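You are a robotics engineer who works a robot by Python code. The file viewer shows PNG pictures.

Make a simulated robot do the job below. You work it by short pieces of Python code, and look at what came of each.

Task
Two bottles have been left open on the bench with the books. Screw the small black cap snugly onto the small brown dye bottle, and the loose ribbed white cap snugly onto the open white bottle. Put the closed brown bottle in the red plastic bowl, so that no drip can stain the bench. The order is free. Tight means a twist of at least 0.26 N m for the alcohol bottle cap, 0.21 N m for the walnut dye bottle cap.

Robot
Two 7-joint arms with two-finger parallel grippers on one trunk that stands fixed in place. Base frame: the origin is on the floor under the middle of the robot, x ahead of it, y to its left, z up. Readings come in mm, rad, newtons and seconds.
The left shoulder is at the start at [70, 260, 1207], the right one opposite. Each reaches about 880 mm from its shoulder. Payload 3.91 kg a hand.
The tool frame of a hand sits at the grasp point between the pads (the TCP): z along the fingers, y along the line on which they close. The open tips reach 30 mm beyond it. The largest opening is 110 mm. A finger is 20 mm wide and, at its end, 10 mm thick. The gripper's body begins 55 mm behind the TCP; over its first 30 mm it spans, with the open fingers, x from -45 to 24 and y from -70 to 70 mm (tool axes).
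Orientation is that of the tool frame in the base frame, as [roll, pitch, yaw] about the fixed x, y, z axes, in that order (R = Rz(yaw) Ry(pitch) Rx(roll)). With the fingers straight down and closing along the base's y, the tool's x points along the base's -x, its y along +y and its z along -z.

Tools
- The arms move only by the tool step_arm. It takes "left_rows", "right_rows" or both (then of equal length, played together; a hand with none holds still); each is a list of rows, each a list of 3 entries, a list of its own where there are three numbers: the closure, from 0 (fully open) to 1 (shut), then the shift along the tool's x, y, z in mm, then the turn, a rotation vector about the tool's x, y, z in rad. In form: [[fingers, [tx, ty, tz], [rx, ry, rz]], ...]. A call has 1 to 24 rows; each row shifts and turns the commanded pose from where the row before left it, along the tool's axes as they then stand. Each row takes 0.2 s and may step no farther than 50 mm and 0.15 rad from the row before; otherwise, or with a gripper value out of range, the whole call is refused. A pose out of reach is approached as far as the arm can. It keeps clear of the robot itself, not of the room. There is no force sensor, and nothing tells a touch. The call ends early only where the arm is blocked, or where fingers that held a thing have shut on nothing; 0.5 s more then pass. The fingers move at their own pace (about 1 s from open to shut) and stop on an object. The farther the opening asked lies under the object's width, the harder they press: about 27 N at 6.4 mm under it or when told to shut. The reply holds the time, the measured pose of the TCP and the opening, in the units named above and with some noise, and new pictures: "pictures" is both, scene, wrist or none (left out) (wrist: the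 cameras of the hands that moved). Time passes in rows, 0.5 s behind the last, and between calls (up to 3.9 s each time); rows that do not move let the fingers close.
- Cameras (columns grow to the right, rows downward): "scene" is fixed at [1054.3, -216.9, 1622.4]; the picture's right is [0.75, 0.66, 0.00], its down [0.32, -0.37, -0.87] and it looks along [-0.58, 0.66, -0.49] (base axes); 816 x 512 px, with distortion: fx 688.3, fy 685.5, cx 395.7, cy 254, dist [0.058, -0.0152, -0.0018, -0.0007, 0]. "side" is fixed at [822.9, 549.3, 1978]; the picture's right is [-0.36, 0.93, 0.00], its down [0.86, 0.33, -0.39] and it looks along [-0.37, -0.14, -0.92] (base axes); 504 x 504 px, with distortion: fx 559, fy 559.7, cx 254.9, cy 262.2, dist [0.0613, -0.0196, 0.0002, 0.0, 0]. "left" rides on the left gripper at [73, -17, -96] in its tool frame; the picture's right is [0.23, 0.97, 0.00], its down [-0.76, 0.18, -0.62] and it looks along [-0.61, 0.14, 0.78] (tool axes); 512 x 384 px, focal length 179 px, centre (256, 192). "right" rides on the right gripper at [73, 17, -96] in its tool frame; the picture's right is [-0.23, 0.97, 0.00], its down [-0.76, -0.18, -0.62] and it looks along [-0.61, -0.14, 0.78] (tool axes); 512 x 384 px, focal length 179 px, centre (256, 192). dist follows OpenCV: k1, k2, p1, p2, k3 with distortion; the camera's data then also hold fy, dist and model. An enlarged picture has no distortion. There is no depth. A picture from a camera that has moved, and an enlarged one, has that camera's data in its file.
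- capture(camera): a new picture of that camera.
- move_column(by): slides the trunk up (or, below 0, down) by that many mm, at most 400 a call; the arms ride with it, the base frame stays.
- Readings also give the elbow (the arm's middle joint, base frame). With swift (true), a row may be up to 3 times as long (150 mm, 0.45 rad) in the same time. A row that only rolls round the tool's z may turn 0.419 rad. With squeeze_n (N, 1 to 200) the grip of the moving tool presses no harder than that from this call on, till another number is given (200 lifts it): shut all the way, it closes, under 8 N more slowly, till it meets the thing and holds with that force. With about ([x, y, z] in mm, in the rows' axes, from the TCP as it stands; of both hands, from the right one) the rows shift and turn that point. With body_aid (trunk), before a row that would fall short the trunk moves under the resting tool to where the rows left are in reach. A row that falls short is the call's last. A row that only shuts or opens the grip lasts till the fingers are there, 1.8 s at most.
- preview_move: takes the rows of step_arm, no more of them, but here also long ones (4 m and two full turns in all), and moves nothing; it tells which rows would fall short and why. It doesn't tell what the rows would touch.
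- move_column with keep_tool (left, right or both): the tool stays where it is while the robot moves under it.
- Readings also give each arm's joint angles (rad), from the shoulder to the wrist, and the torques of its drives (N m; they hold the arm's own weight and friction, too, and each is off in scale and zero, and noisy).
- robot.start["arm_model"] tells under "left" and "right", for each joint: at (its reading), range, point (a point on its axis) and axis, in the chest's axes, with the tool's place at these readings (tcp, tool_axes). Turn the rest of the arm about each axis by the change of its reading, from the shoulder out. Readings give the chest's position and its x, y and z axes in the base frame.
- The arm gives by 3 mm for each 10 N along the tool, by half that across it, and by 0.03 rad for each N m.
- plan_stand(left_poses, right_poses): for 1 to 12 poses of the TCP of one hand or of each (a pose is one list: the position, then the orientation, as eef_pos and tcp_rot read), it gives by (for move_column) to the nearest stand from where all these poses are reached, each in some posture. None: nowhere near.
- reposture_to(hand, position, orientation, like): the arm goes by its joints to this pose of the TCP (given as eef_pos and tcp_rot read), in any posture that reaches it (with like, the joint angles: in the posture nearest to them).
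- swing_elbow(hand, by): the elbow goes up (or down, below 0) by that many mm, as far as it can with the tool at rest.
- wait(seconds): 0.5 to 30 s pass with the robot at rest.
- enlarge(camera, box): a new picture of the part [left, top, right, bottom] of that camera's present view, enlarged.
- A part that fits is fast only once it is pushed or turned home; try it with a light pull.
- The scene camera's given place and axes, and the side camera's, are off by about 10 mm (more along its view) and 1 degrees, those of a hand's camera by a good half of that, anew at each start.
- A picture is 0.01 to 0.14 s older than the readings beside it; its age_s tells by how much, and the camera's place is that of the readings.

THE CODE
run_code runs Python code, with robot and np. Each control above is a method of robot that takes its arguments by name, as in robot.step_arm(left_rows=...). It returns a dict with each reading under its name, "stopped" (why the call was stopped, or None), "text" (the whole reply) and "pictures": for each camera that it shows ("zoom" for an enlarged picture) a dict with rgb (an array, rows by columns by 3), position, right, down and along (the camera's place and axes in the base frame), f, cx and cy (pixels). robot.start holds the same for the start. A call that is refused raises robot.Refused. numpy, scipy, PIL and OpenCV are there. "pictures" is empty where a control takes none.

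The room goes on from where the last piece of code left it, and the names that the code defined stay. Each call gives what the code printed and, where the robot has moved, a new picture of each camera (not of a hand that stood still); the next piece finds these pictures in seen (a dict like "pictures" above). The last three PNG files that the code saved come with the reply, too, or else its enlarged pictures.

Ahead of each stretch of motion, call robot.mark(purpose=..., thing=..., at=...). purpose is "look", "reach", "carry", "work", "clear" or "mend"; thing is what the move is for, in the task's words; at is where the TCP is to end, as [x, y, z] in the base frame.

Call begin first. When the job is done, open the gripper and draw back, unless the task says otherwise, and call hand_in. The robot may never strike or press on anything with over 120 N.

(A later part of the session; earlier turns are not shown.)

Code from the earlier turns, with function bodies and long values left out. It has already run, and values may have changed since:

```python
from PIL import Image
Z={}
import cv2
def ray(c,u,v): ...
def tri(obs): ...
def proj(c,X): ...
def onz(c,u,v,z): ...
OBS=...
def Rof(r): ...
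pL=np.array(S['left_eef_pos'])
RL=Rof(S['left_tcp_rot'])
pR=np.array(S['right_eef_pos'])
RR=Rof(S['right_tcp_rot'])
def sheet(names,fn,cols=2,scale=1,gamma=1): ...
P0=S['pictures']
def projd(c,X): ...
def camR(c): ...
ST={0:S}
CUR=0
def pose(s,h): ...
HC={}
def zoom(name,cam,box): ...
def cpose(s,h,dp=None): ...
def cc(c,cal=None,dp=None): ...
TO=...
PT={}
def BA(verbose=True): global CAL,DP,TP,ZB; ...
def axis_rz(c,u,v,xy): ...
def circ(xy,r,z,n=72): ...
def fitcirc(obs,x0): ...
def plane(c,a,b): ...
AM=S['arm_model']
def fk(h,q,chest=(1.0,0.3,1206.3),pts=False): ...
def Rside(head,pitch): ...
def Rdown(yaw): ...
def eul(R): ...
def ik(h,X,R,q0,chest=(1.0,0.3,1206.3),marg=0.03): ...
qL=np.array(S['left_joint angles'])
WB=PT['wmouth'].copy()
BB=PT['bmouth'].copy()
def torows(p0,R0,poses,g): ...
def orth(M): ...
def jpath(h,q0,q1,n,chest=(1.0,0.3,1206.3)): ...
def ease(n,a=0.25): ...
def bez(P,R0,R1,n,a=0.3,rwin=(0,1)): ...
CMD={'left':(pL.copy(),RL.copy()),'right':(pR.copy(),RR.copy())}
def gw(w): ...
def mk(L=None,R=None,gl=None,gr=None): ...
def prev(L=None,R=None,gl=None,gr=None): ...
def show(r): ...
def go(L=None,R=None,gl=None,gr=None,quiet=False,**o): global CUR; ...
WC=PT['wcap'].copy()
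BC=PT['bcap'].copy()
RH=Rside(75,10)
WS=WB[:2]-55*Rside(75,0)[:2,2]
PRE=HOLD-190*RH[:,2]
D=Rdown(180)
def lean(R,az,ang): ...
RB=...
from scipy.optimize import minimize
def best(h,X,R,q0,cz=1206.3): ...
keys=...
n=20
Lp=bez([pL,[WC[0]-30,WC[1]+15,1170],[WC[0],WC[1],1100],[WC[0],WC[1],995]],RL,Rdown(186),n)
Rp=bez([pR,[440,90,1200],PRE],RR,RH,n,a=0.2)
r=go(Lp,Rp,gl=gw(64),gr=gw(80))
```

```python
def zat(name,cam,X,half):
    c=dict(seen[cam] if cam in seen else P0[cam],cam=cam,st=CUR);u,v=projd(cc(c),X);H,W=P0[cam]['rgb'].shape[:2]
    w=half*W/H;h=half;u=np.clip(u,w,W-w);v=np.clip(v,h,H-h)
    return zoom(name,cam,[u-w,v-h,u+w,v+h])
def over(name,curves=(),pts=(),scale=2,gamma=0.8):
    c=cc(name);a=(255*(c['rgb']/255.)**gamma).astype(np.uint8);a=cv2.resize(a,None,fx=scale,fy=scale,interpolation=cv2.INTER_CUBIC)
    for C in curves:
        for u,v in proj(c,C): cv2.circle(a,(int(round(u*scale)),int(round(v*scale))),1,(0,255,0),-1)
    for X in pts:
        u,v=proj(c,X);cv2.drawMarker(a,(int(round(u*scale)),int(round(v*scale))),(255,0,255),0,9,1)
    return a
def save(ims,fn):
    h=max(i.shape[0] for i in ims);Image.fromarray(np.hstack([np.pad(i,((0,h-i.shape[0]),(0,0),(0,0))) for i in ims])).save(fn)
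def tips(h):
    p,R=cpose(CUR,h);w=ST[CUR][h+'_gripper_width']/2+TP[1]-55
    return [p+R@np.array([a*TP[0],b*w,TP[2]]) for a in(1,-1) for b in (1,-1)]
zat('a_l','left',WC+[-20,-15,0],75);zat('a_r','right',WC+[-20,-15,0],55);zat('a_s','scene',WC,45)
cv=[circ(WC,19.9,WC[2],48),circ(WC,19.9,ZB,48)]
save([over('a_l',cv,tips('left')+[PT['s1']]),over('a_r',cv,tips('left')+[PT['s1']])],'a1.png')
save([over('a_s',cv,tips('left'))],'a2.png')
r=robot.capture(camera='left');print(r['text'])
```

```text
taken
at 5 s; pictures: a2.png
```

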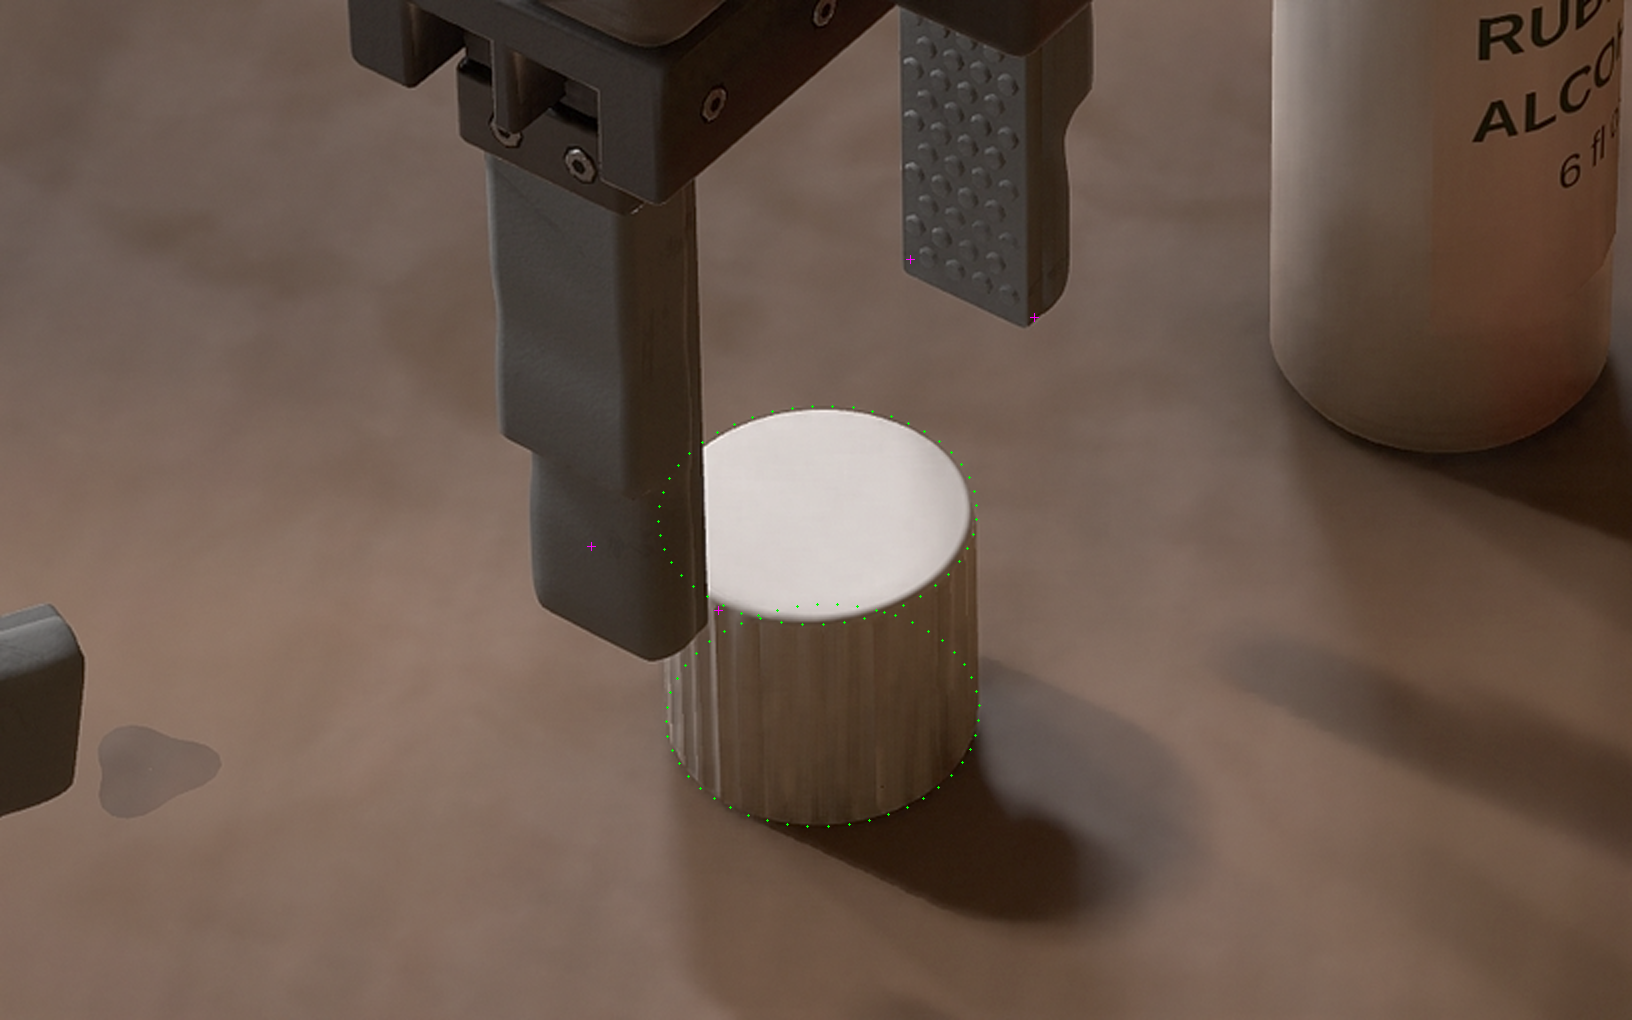

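View /workdir/runs/start0/a1.png

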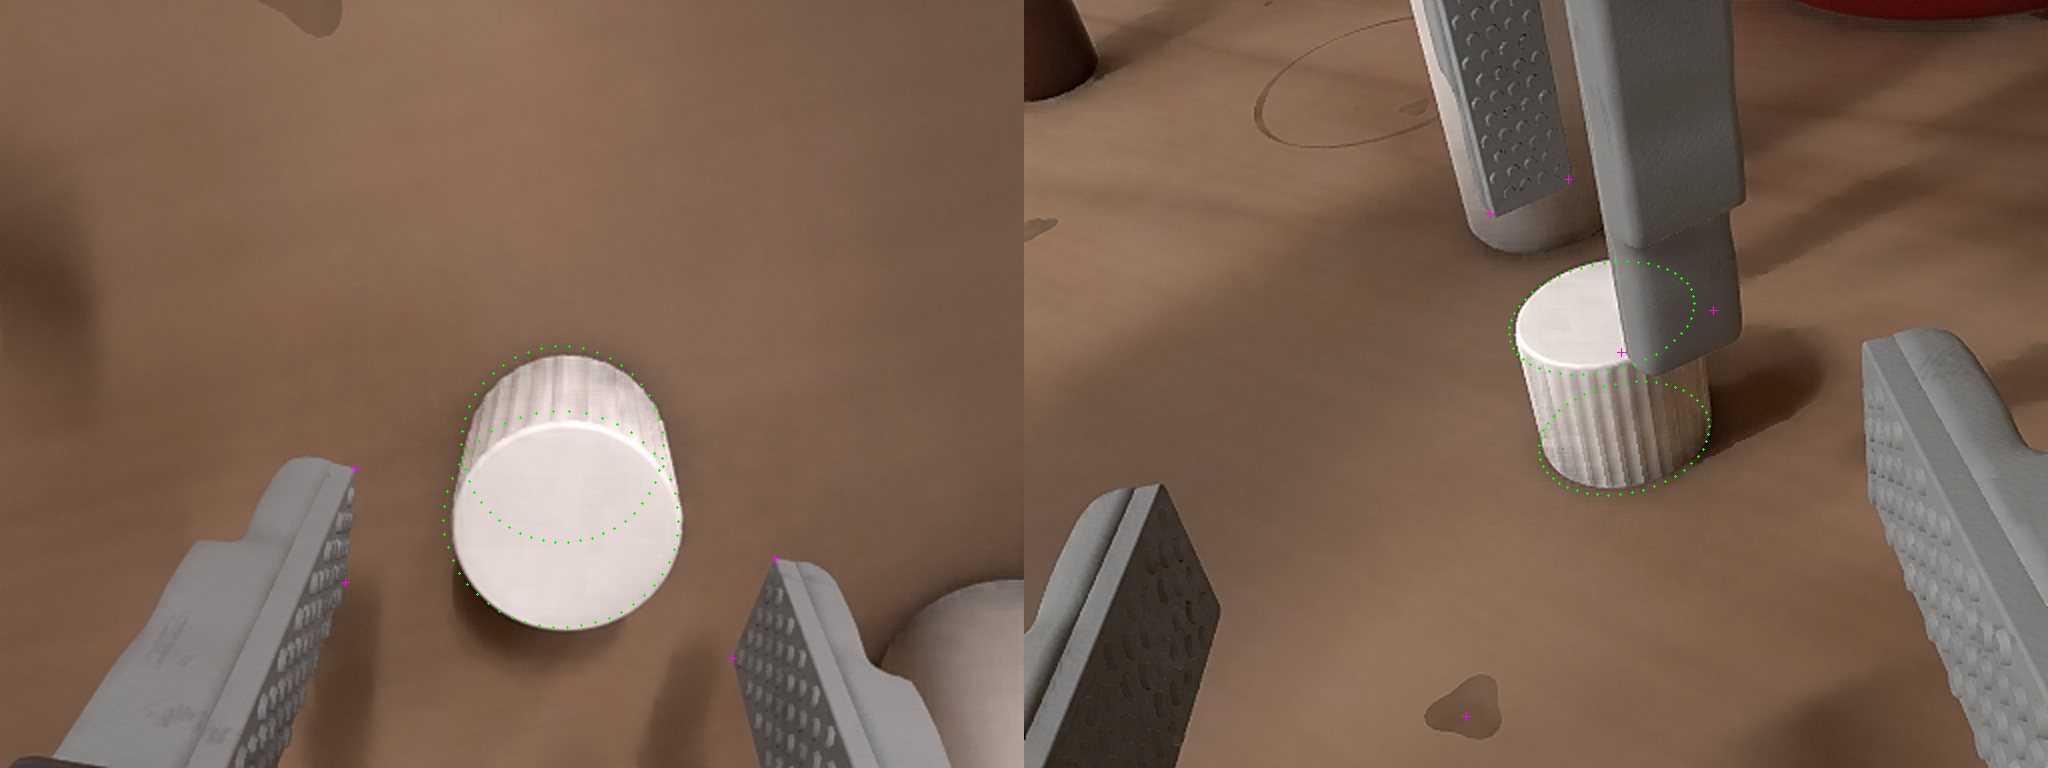

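```python
for h in ['left','right']:
    p,R=pose(CUR,h);print(h,'from reading',p+R@HC[h][0])
    print(' seen',seen[h]['position'],seen[h]['along'])
    print(' zoom',Z['a_'+h[0]]['position'],Z['a_'+h[0]]['along'])
    for i in range(4):
        c=robot.capture(camera=h)['pictures'][h];print(' ',c['position'],c['along'],c['right'])
```

```text
left from reading [ 469.368  292.21  1092.7  ]
 seen [ 468.9  290.9 1091.8] [ 0.588  0.199 -0.784]
 zoom [ 468.9  290.9 1091.8] [ 0.588  0.199 -0.784]
  [ 468.9  290.9 1091.8] [ 0.588  0.199 -0.784] [-0.327  0.945 -0.006]
  [ 468.9  290.9 1091.8] [ 0.588  0.199 -0.784] [-0.327  0.945 -0.006]
  [ 468.9  290.9 1091.8] [ 0.588  0.199 -0.784] [-0.327  0.945 -0.006]
  [ 468.9  290.9 1091.8] [ 0.588  0.199 -0.784] [-0.327  0.945 -0.006]
right from reading [ 486.136   92.684 1101.582]
 seen [ 484.4   91.5 1103.9] [ 0.038  0.681 -0.731]
 zoom [ 484.4   91.5 1103.9] [ 0.038  0.681 -0.731]
  [ 484.4   91.5 1103.9] [ 0.038  0.681 -0.731] [ 0.932 -0.287 -0.22 ]
  [ 484.4   91.5 1103.9] [ 0.038  0.681 -0.731] [ 0.932 -0.287 -0.22 ]
  [ 484.4   91.5 1103.9] [ 0.038  0.681 -0.731] [ 0.932 -0.287 -0.22 ]
  [ 484.4   91.5 1103.9] [ 0.038  0.681 -0.731] [ 0.932 -0.287 -0.22 ]
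at 5 s; pictures: none, as the robot has not moved
```

```python
u=proj(cc('a_l'),WC)+[2.5,2.75];OBS['wcap'].append(('a_l',*u))
u=proj(cc('a_r'),WC)+[1.5,-1.75];OBS['wcap'].append(('a_r',*u))
OBS['s1'].append(('a_r',222,356))
TO+=[('a_r','left',('pad',1,1),235,108.5,1),('a_r','left',('pad',-1,1),273.5,91.5,1),('a_s','left',('pad',1,1),452,134.5,1),('a_s','left',('pad',-1,1),514,164,1),('a_s','left',('pad',-1,-1),354,311,2)]
HC['left']=(np.array([73,-16.9,-96.]),HC['left'][1]);HC['right']=(np.array([73,16.9,-96.]),HC['right'][1])
PC={(0,'left'):P0['left'],(0,'right'):P0['right'],(1,'left'):seen['left'],(1,'right'):seen['right']}
def pose(s,h):
    p,R=np.array(ST[s][h+'_eef_pos'],float),Rof(ST[s][h+'_tcp_rot'])
    if (s,h) in PC: p=(p+PC[s,h]['position']-R@HC[h][0])/2
    return p,R
def snap():
    for h in HC: PC[CUR,h]=robot.capture(camera=h)['pictures'][h]
BA()
for h in HC:
    p,R=cpose(CUR,h);print(h,'true',p,'cmd',CMD[h][0],'diff',p-CMD[h][0])
p,R=cpose(CUR,'left');print('cap in tool',R.T@(PT['wcap']-p))
```

```text
cost 56.47175711155668 dof 127 ZB 919.4592974110478 0.5248245475903432 TP [  9.784  55.561  30.06   23.509  25.019  45.629 -63.399]
scene [ 1.055  1.5   -7.487] [0.496 0.31  0.099]
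side [-5.026  2.375  8.886] [ 0.027  0.438 -0.443]
left [ 0.761  4.113 -0.031] [-0.647 -0.238  0.006]
right [-2.016 -1.94  -1.73 ] [ 0.087 -0.054 -0.52 ]
wcap [539.905 315.484 952.85 ] [0.373 0.392 0.479]
wmouth [ 554.826  421.22  1071.225] [0.397 0.455 0.463]
bcap [320.679 654.493 931.985] [0.663 0.861 0.705]
bmouth [ 413.428  657.557 1009.353] [0.567 0.757 0.55 ]
ringA [333.566 591.605 919.442] [0.595 0.744 0.535]
ringB [360.114 647.814 919.475] [0.618 0.821 0.534]
s1 [482.897 252.691 919.485] [0.374 0.374 0.519]
s2 [400.303 528.33  919.456] [0.482 0.623 0.529]
s3 [601.26   58.853 919.438] [0.558 0.508 0.534]
s4 [799.876 126.722 919.46 ] [0.711 0.588 0.533]
[(('rfB', 'right'), array([-1.013, -2.837]))]
left true [540.172 314.469 995.824] cmd [539.696 314.906 995.   ] diff [ 0.476 -0.436  0.824]
right true [ 490.336  176.098 1015.508] cmd [ 489.012  175.379 1016.397] diff [ 1.324  0.719 -0.888]
cap in tool [ 0.119  1.325 42.967]
at 5 s; pictures: none, as the robot has not moved
```

```python
WC=PT['wcap'].copy();WB=PT['wmouth'].copy();BC=PT['bcap'].copy();BB=PT['bmouth'].copy()
def line(h,X,R=None,n=4,a=0.35): return bez([CMD[h][0],X],CMD[h][1],CMD[h][1] if R is None else R,n,a)
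Lp=line('left',[539.5,315.9,959.5],n=4);Lp.append(Lp[-1])
prev(Lp,gl=[gw(58)]*4+[1])
r=go(Lp,gl=[gw(58)]*4+[1]);snap()
zat('b_l','left',WC,75);zat('b_r','right',WC,45);zat('b_s','scene',WC,45)
cv=[circ(WC,19.8,WC[2],48),circ(WC,19.8,ZB,48)]
save([over('b_l',cv,tips('left'),1.5),over('b_r',cv,tips('left'),1.5)],'a1.png')
save([over('b_s',cv,tips('left'),1.5)],'a2.png')
```

```text
left_rows 5 max step 13.1 0.0
every row is in reach
t 6.8 stopped None chest [0.3, 0.7, 1205.6]
left [541.  318.2 960.3] err [1.5 2.3 0.8] [-0.007  0.    -0.   ] w 37.9 
   q [-1.089, 2.559, 0.766, 1.756, -0.983, 0.304, 2.777] tau [24.65, 3.59, 5.86, -3.74, 0.03, -0.05, 0.13]
right [ 491.2  176.5 1015.4] err [ 2.188  1.121 -0.997] [ 0.004 -0.004 -0.001] w 80.0 
   q [1.096, 0.22, -1.443, 1.805, -0.169, -0.316, -1.99] tau [24.76, -1.91, 12.93, 3.23, 1.49, 0.44, -0.15]
at 7 s; pictures: scene, left, side, a1.png, a2.png
```

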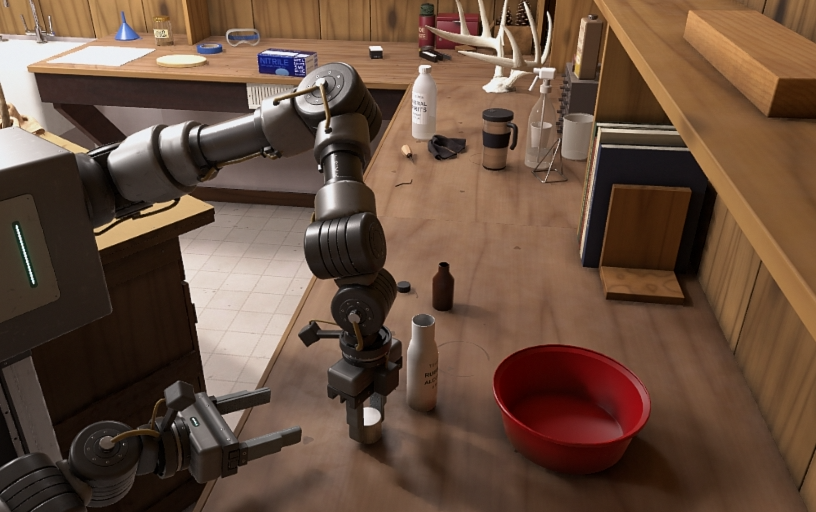

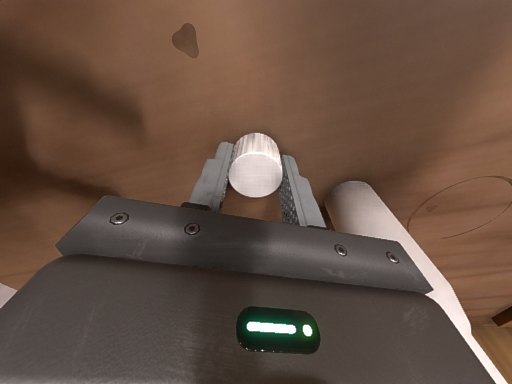

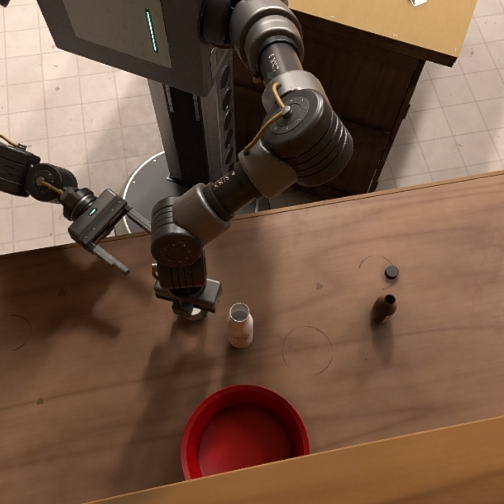

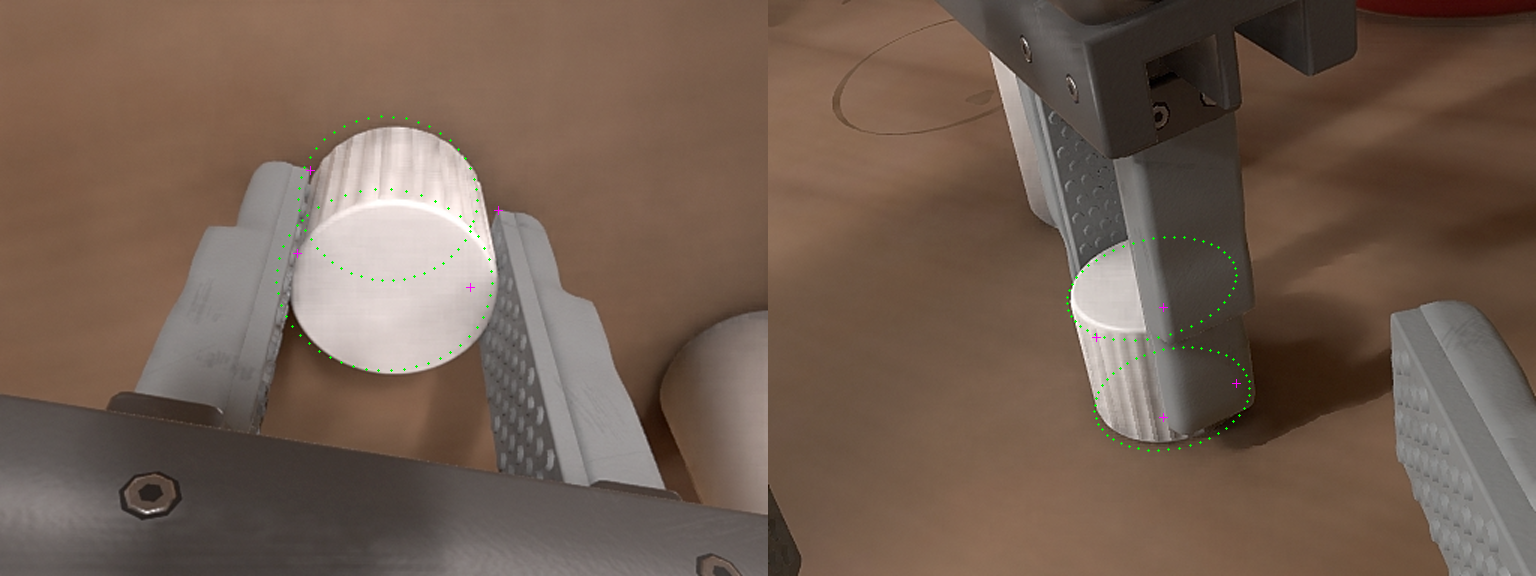

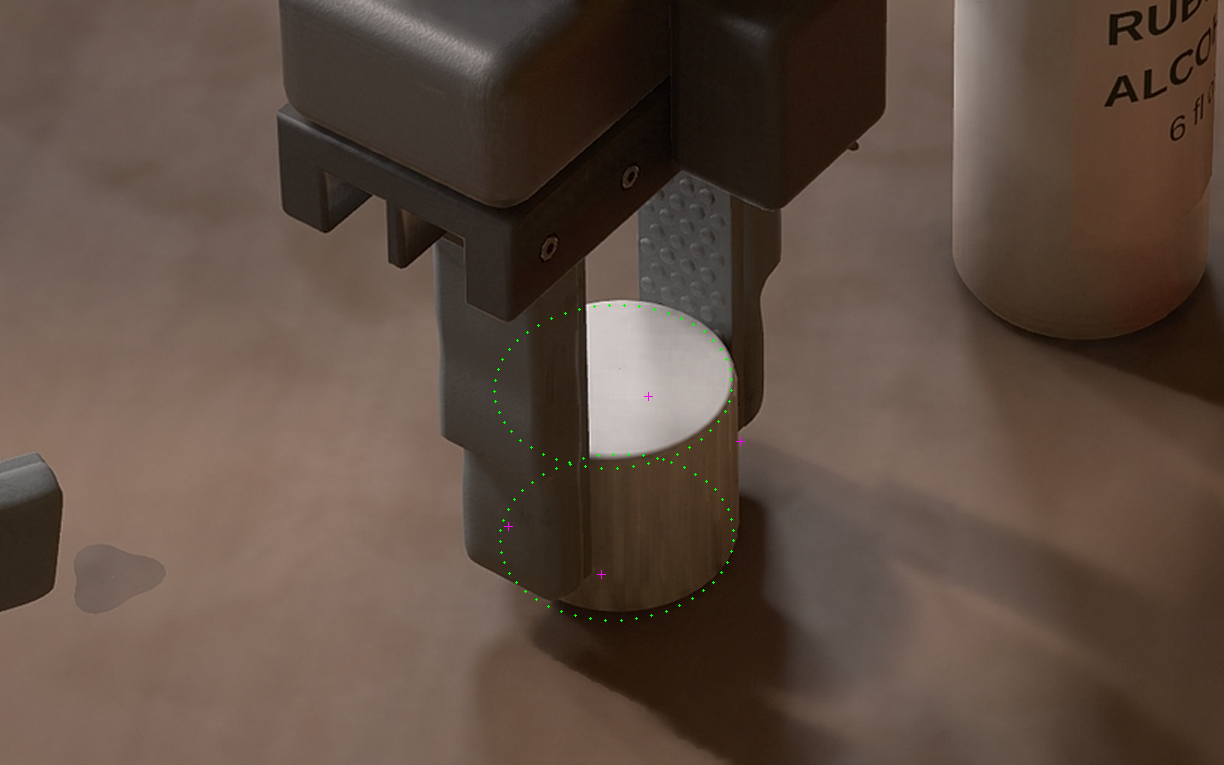

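```python
WS=WB[:2]-55*Rside(75,0)[:2,2];HOLD=np.array([*WS,ZB+62])-12*RH[:,2]
n=15
p0,R0=CMD['left']
Lp=bez([p0,[539.5,318,1100],[541,335,1150],[*WB[:2],1145],[*WB[:2],1120]],R0,Rdown(210),n,rwin=(0.45,1))
Rp=[CMD['right']]*4+line('right',HOLD,n=11)
for (X,_),(Y,_) in zip(Lp,Rp): print(X,'dist',round(np.linalg.norm(X[:2]-WB[:2])),'cap bottom over mouth',round(X[2]-40.5-WB[2]),Y)
prev(Lp,Rp)
```

```text
[539.5   315.941 962.113] dist 106 cap bottom over mouth -150 [ 489.012  175.379 1016.397]
[539.504 316.093 969.952] dist 106 cap bottom over mouth -142 [ 489.012  175.379 1016.397]
[539.521 316.455 983.014] dist 106 cap bottom over mouth -129 [ 489.012  175.379 1016.397]
[ 539.579  317.26  1001.289] dist 105 cap bottom over mouth -110 [ 489.012  175.379 1016.397]
[ 539.747  319.021 1024.741] dist 103 cap bottom over mouth -87 [ 489.892  178.669 1015.8  ]
[ 540.082  322.008 1048.064] dist 100 cap bottom over mouth -64 [ 492.534  188.54  1014.012]
[ 540.688  326.892 1071.053] dist 95 cap bottom over mouth -41 [ 496.937  204.992 1011.03 ]
[ 541.735  334.732 1093.175] dist 87 cap bottom over mouth -19 [ 503.101  228.025 1006.857]
[ 543.466  347.004 1113.084] dist 75 cap bottom over mouth 1 [ 509.882  253.361 1002.265]
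[ 546.081  364.773 1128.065] dist 57 cap bottom over mouth 16 [516.662 278.697 997.674]
[ 549.427  386.784 1135.161] dist 35 cap bottom over mouth 23 [523.443 304.033 993.083]
[ 552.22   404.747 1134.183] dist 17 cap bottom over mouth 22 [529.607 327.065 988.909]
[ 554.061  416.42  1128.848] dist 5 cap bottom over mouth 17 [534.01  343.517 985.928]
[ 554.768  420.863 1122.58 ] dist 0 cap bottom over mouth 11 [536.651 353.389 984.139]
[ 554.826  421.22  1120.   ] dist 0 cap bottom over mouth 8 [537.532 356.679 983.543]
left_rows 15 max step 23.5 0.072
right_rows 15 max step 26.6 0.0
every row is in reach
at 7 s; pictures: scene, side
```

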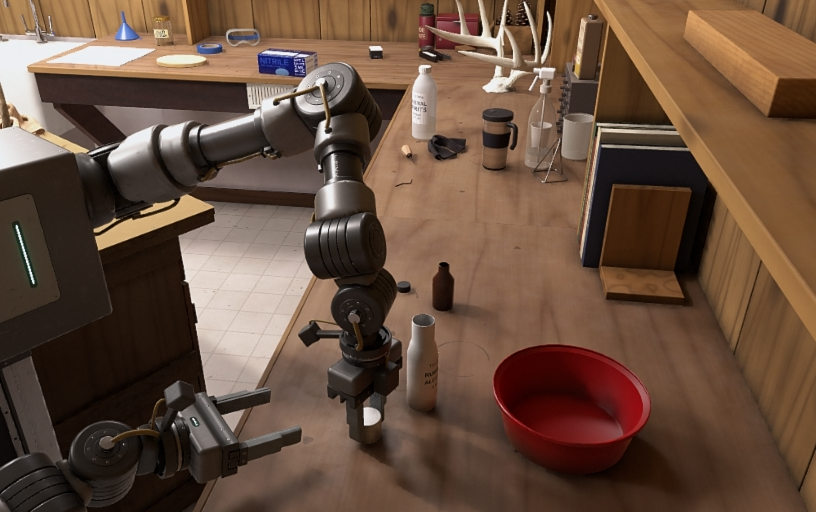

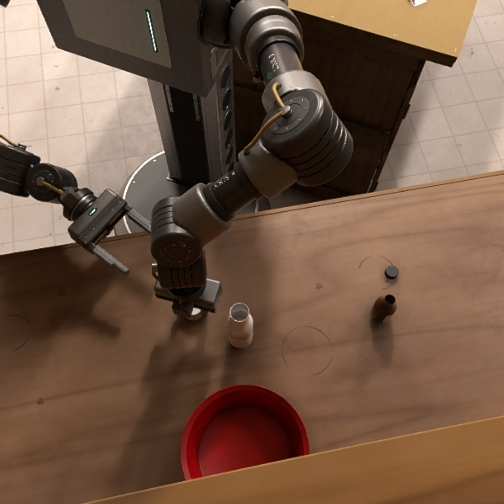

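```python
robot.mark(purpose='carry',thing='ribbed white cap',at=[float(a) for a in (*WB[:2],1085)])
r=go(Lp,Rp);snap()
def tcirc(h,r_,z,off=(0,0),n=48):
    p,R=cpose(CUR,h);return p+circ(off,r_,z,n)@R.T
def look3(tag,X,cv,hl=70,hr=55,hs=45,sc=1.8):
    zat(tag+'_l','left',X,hl);zat(tag+'_r','right',X,hr);zat(tag+'_s','scene',X,hs)
    save([over(tag+'_l',cv,tips('left'),sc),over(tag+'_r',cv,tips('left'),sc)],'a1.png')
    save([over(tag+'_s',cv,tips('left'),sc)],'a2.png')
look3('c',WB+[0,0,10],[circ(WB,16.4,WB[2],48),tcirc('left',19.7,7),tcirc('left',19.7,40.5)])
print(cpose(CUR,'left')[0])
```

```text
t 10.4 stopped None chest [-0.0, -0.2, 1207.2]
left [ 557.6  422.4 1120.7] err [2.774 1.18  0.7  ] [-0.001 -0.007 -0.   ] w 37.9 
   q [-0.789, 2.501, 0.675, 1.487, -1.26, 0.625, 2.763] tau [23.04, 9.02, 5.85, -5.54, 0.09, -0.02, 0.12]
right [539.1 358.  984. ] err [1.568 1.321 0.457] [ 0.004 -0.004 -0.001] w 80.0 
   q [1.112, -0.318, -1.478, 0.986, -0.113, -0.044, -2.066] tau [25.48, -5.78, 10.65, 3.98, 1.49, 0.47, -0.15]
[ 556.453  422.147 1119.545]
at 10 s; pictures: scene, right, left, side, a1.png, a2.png
```

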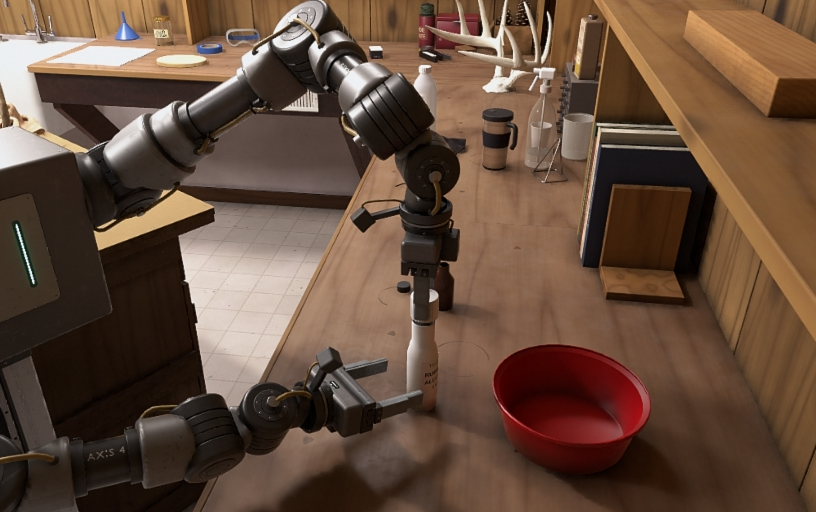

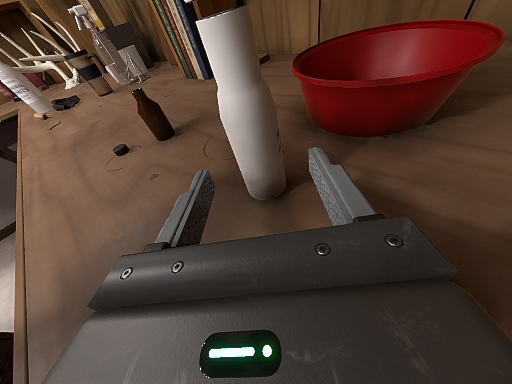

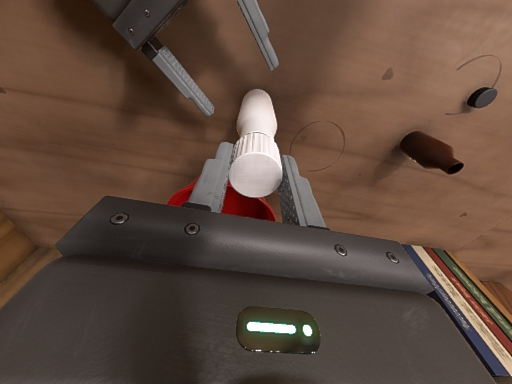

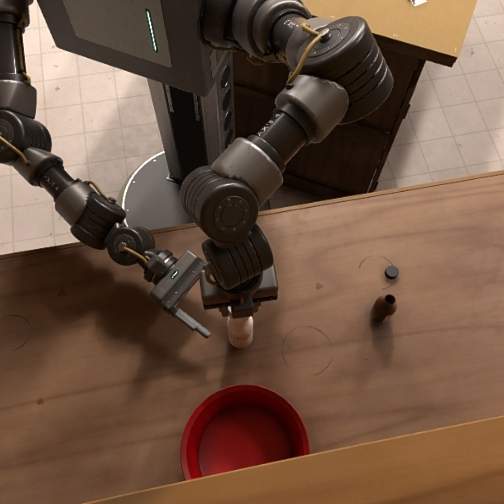

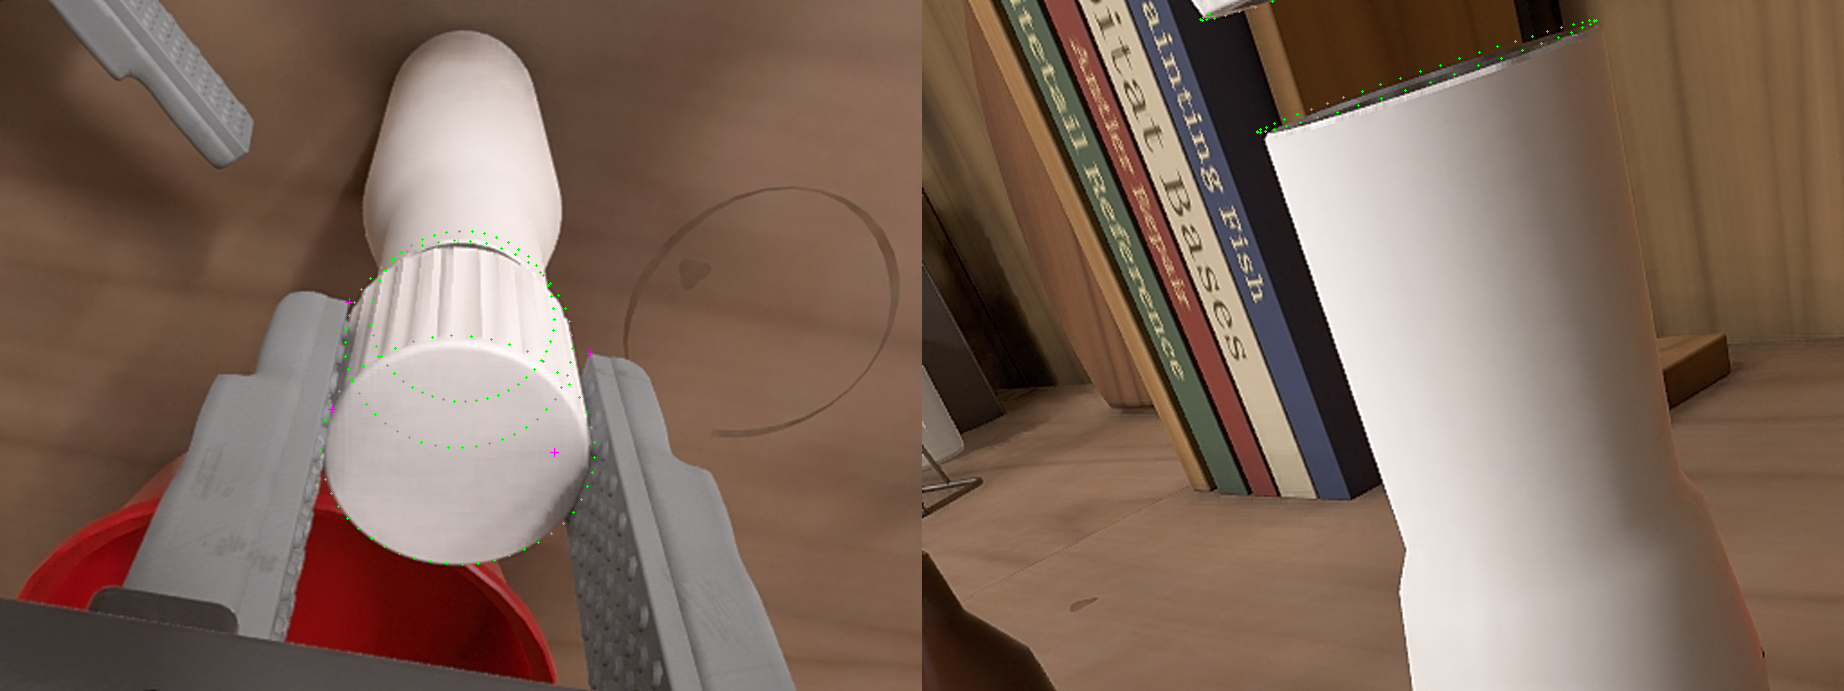

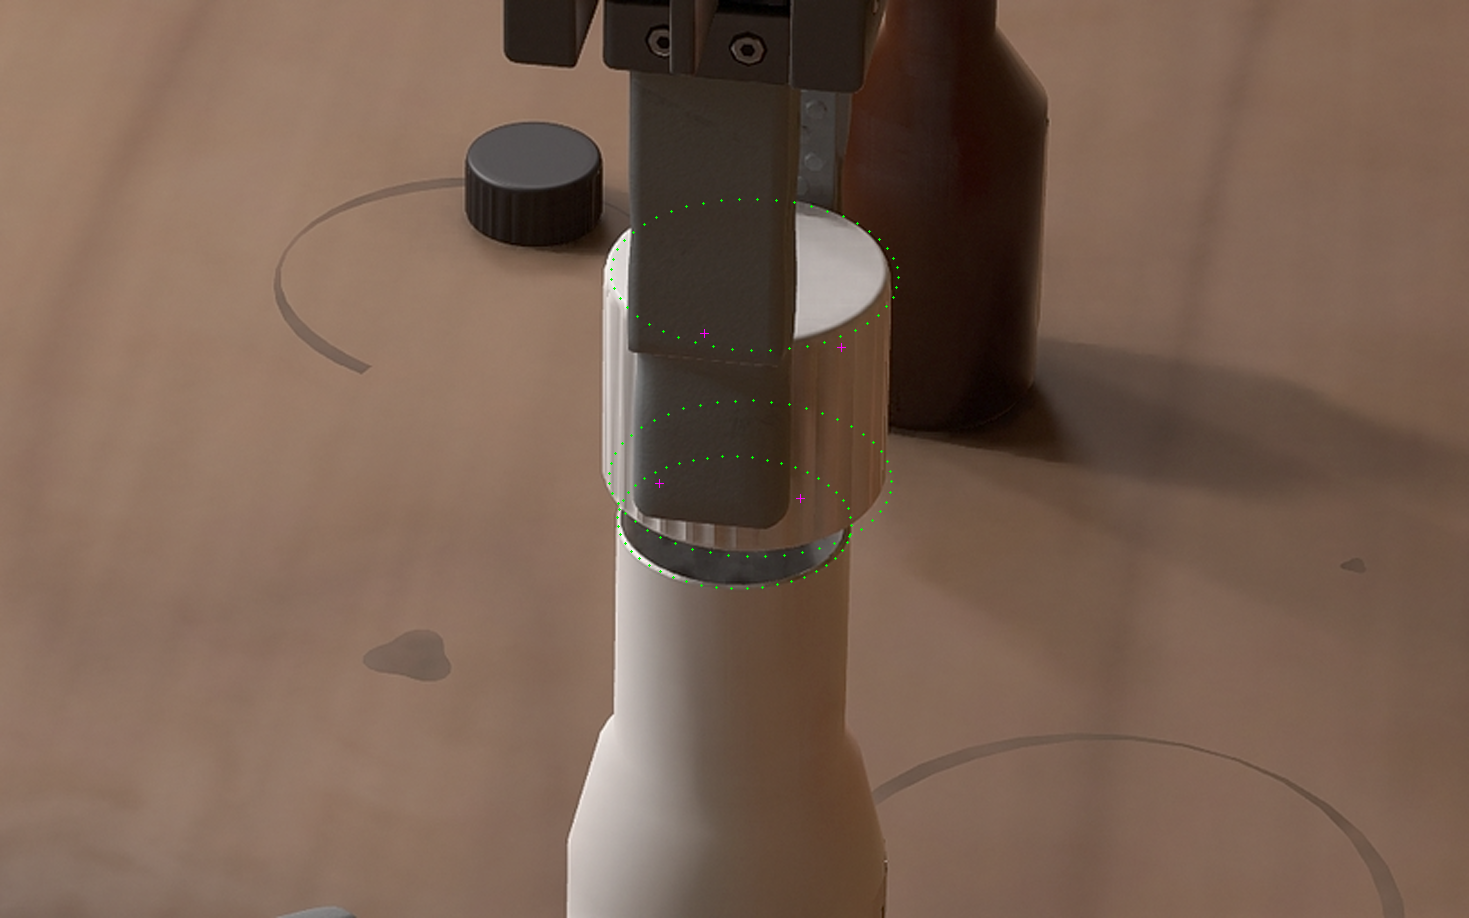

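```python
from scipy.ndimage import map_coordinates,gaussian_filter
def sil(name,A,B,r,span=2.5,n=7,sides=(1,-1)):
    "sideways offset (mm) and radius of a cylinder with axis A-B, from its two outline edges"
    c=cc(name);im=gaussian_filter(c['rgb'].astype(float)**0.7,(0.8,0.8,0));A=np.array(A,float);B=np.array(B,float);ax=(B-A)/np.linalg.norm(B-A)
    if ax[2]<0: ax=-ax
    v=A-c['position'];v-=ax*(v@ax);d=np.linalg.norm(v);v/=d;s=np.cross(v,ax);t=np.arange(-span,span,0.05);out=[]
    for sg in sides:
        nrm=-v*r/d+sg*s*np.sqrt(1-(r/d)**2);es=[]
        for f in np.linspace(0,1,n):
            uv=proj(c,A+(B-A)*f+(r+t)[:,None]*nrm)
            pr=np.stack([map_coordinates(im[...,k],[uv[:,1]-.5,uv[:,0]-.5],order=3) for k in range(3)],1)
            es.append(t[np.argmax(np.linalg.norm(np.gradient(pr,axis=0),axis=1))])
        out.append((np.median(es),np.std(es)))
    if len(sides)==1: return s,sides[0]*out[0][0],r,out[0][1]
    return s,(out[0][0]-out[1][0])/2,r+(out[0][0]+out[1][0])/2,np.array([out[0][1],out[1][1]])
def V(xy,h): return np.array([xy[0],xy[1],ZB+h])
for nm in ['c_s','c_l','c_r']:
    print(nm,'neck',sil(nm,V(WB,122),V(WB,134),16.4))
print('body',sil('c_l',V(WB,40),V(WB,90),23))
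p,R=cpose(CUR,'left');print(p+R[:,2]*35)
print('cap',sil('c_s',p+R[:,2]*12,p+R[:,2]*38,19.7))
print('cap l',sil('c_l',p+R[:,2]*12,p+R[:,2]*38,19.7))
```

```text
c_s neck (array([ 0.786,  0.618, -0.   ]), np.float64(-0.02499999999999991), np.float64(16.47499999999999), array([0.025, 0.025]))
c_l neck (array([ 0.673, -0.739,  0.   ]), np.float64(-0.8749999999999969), np.float64(17.07499999999999), array([1.   , 1.132]))
c_r neck (array([ 0.989, -0.151,  0.   ]), np.float64(0.5249999999999981), np.float64(16.47499999999999), array([0.112, 0.017]))
body (array([ 0.673, -0.739,  0.   ]), np.float64(0.3999999999999986), np.float64(22.39999999999999), array([0.036, 0.052]))
[ 556.685  422.095 1084.546]
cap (array([0.786, 0.618, 0.004]), np.float64(-0.849999999999997), np.float64(19.79999999999999), array([0.278, 1.179]))
cap l (array([ 0.675, -0.738,  0.006]), np.float64(-0.6999999999999975), np.float64(18.699999999999996), array([0.677, 0.045]))
at 10 s; pictures: none, as the robot has not moved
```

```python
XY=WB[:2]+[-1.1,-0.7]
p0,R0=CMD['left']
Lp=bez([p0,[*XY,1117],[*XY,1113],[*XY,1105]],R0,Rdown(216),4)
r=go(Lp)
if r['left_joint torques'][0]>21 and r['left_eef_pos'][2]<1107.5:
    r=go(line('left',[*XY,1087],n=5))
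snap()
look3('d',WB+[0,0,-20],[circ(WB,16.4,ZB+118.5,48),tcirc('left',19.7,7),tcirc('left',19.7,40.5)],hr=70)
print(cpose(CUR,'left')[0]);print(sil('d_s',V(WB,60),V(WB,92),22.6),sil('d_r',V(WB,40),V(WB,92),22.6))
```

```text
t 11.5 stopped None chest [-0.0, 0.0, 1207.2]
left [ 554.3  420.4 1106.3] err [ 0.574 -0.12   1.3  ] [-0.004  0.002  0.002] w 37.9 
   q [-0.819, 2.482, 0.696, 1.504, -1.255, 0.597, 2.883] tau [22.39, 7.52, 6.04, -4.99, 0.13, -0.13, 0.16]
right [539.4 358.3 983.7] err [1.868 1.621 0.157] [ 0.004 -0.004 -0.001] w 80.0 
   q [1.112, -0.319, -1.478, 0.983, -0.113, -0.042, -2.066] tau [25.22, -6.12, 10.84, 3.54, 1.51, 0.57, -0.15]
t 12.7 stopped None chest [-0.1, 0.0, 1207.2]
left [ 553.2  422.1 1087.3] err [-0.526  1.58   0.3  ] [-0.004  0.002  0.002] w 37.9 
   q [-0.848, 2.466, 0.7, 1.525, -1.225, 0.564, 2.904] tau [22.82, 8.08, 5.87, -5.21, 0.15, 0.01, 0.11]
right [539.4 358.3 983.7] err [1.868 1.621 0.157] [ 0.004 -0.004  0.001] w 80.0 
   q [1.112, -0.319, -1.478, 0.983, -0.113, -0.042, -2.066] tau [25.44, -6.18, 11.05, 3.33, 1.49, 0.53, -0.16]
[ 553.866  422.582 1086.433]
(array([ 0.786,  0.618, -0.   ]), np.float64(0.1999999999999993), np.float64(23.04999999999999), array([1.15 , 0.035])) (array([ 0.989, -0.148,  0.   ]), np.float64(0.574999999999998), np.float64(20.675), array([1.493, 1.482]))
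at 13 s; pictures: scene, left, side, a1.png, a2.png
```

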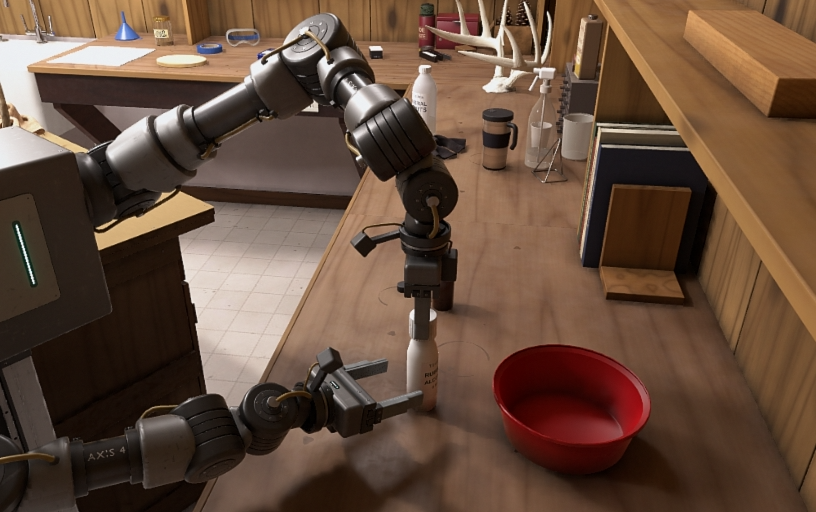

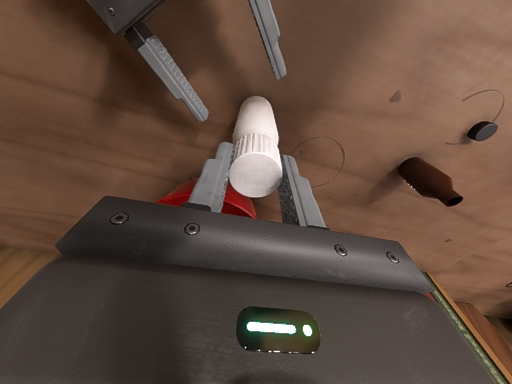

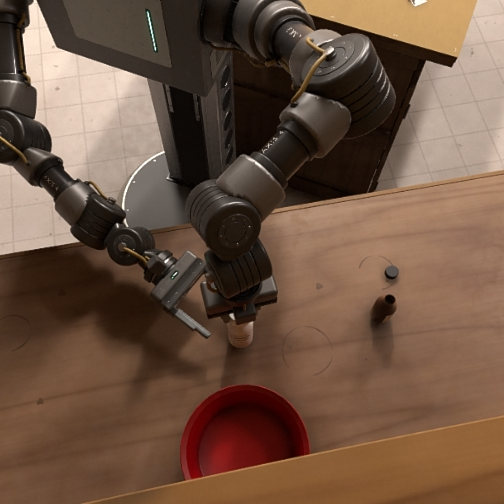

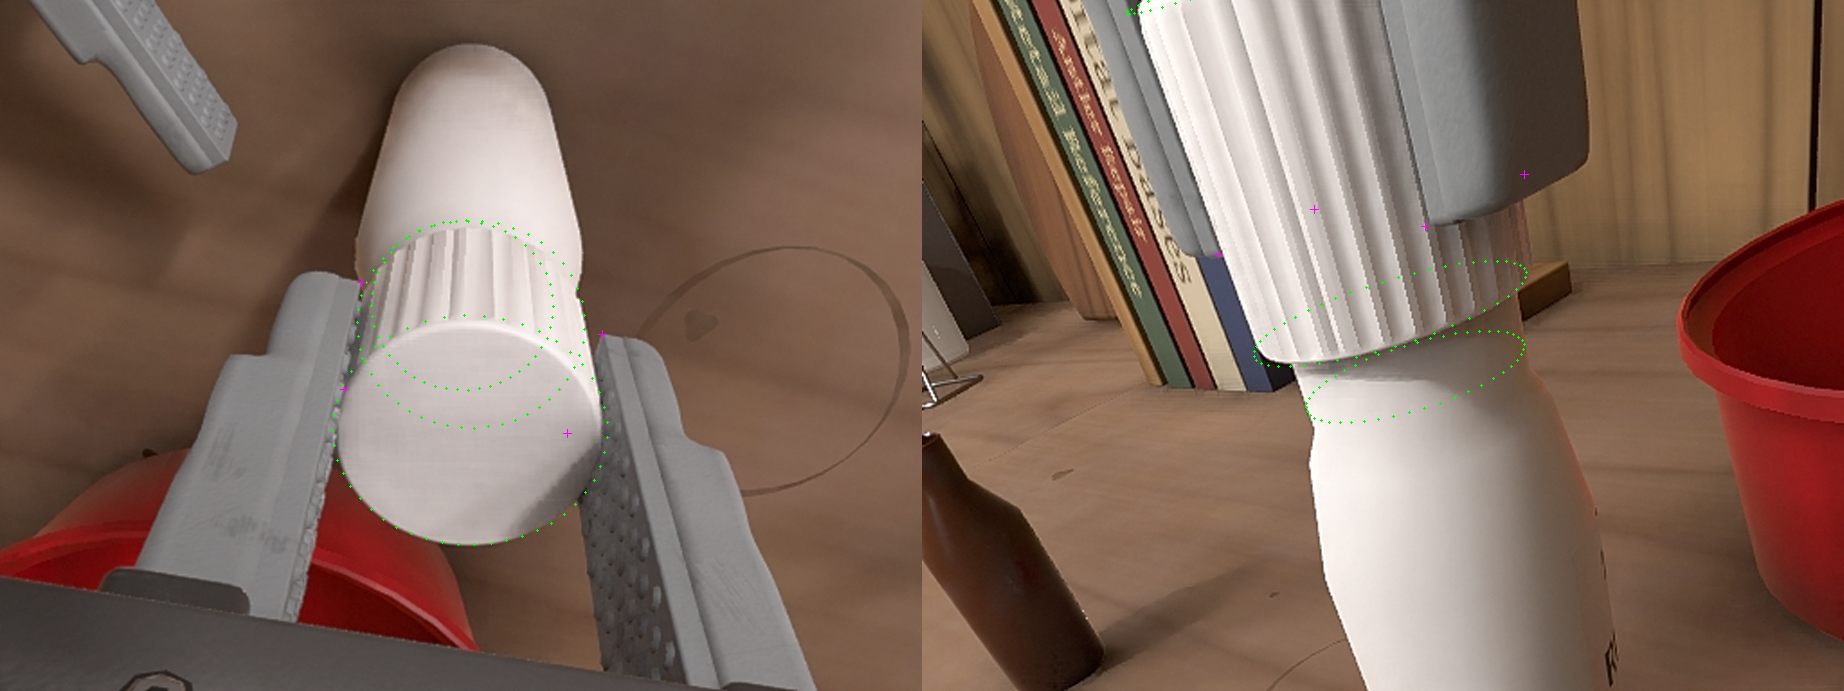

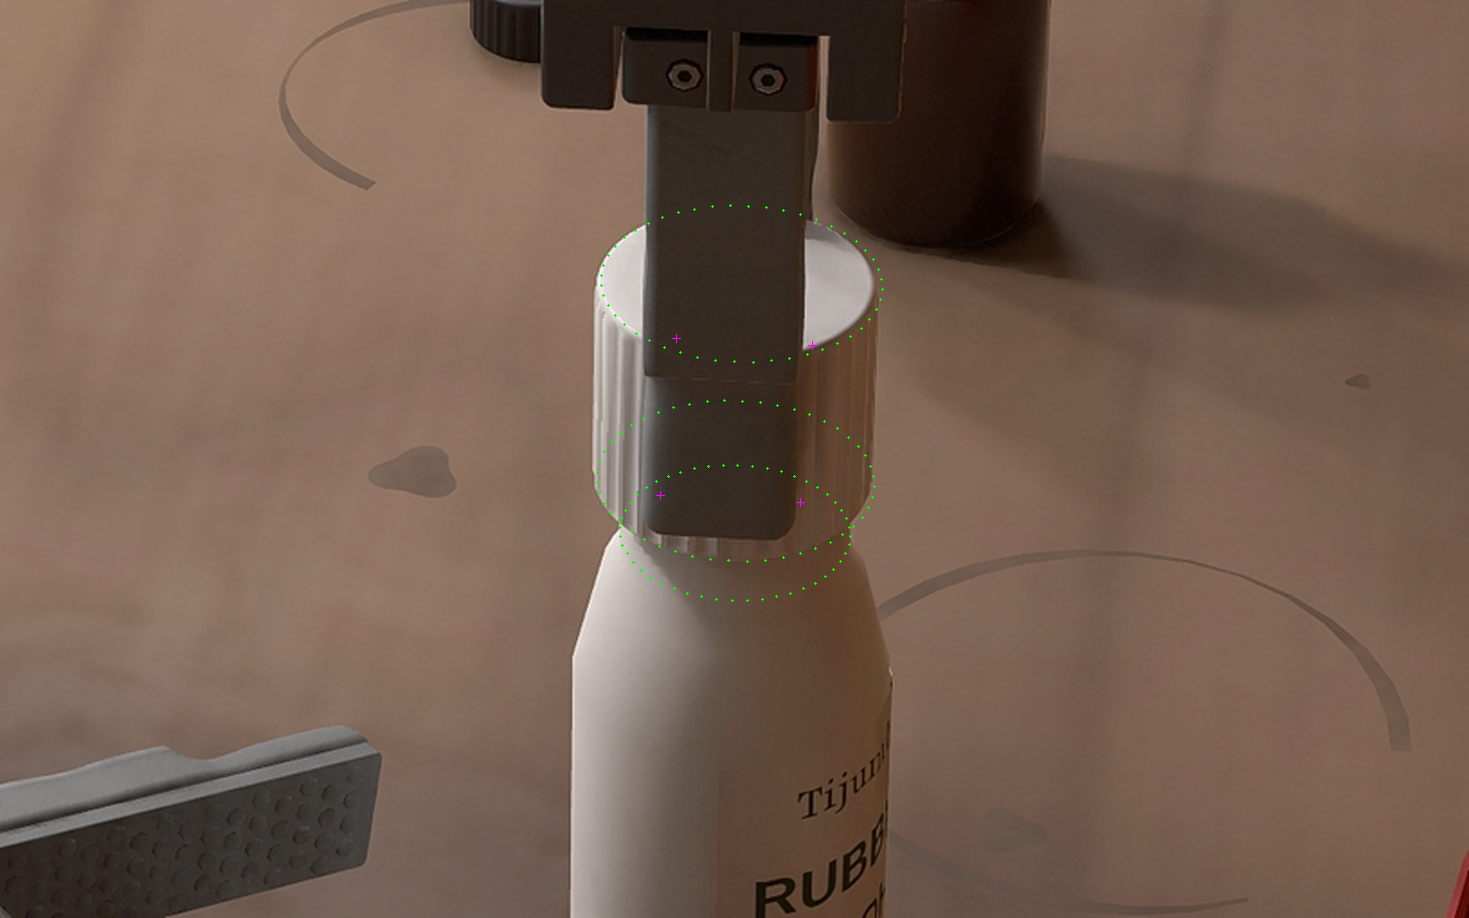

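```python
XY=XY+[0.3,-0.4]
r=go(line('left',[*XY,1082.5],n=2));snap()
look3('e',WB+[0,0,-20],[circ(WB,16.4,ZB+118.5,48),tcirc('left',19.7,7),tcirc('left',19.7,40.5)],hr=70)
print(cpose(CUR,'left')[0])
for s in range(3,CUR+1): print(s,fk('left',ST[s]['left_joint angles'],(0,0,1207.2))[0])
```

```text
t 13.3 stopped None chest [-0.2, -0.1, 1207.2]
left [ 553.6  421.3 1084.5] err [-0.426  1.18   2.   ] [-0.004  0.002  0.002] w 37.9 
   q [-0.853, 2.464, 0.7, 1.529, -1.222, 0.557, 2.909] tau [22.01, 7.39, 5.54, -4.34, 0.21, -0.13, 0.2]
right [539.3 358.2 983.8] err [1.768 1.521 0.257] [ 0.004 -0.004  0.001] w 80.0 
   q [1.112, -0.319, -1.478, 0.983, -0.113, -0.042, -2.066] tau [25.43, -6.12, 10.55, 3.52, 1.51, 0.58, -0.19]
[ 553.616  421.982 1083.383]
3 [ 555.031  421.366 1121.23 ]
4 [ 553.544  420.732 1106.158]
5 [ 553.753  420.821 1088.096]
6 [ 553.392  421.258 1084.88 ]
at 13 s; pictures: scene, left, side, a1.png, a2.png
```

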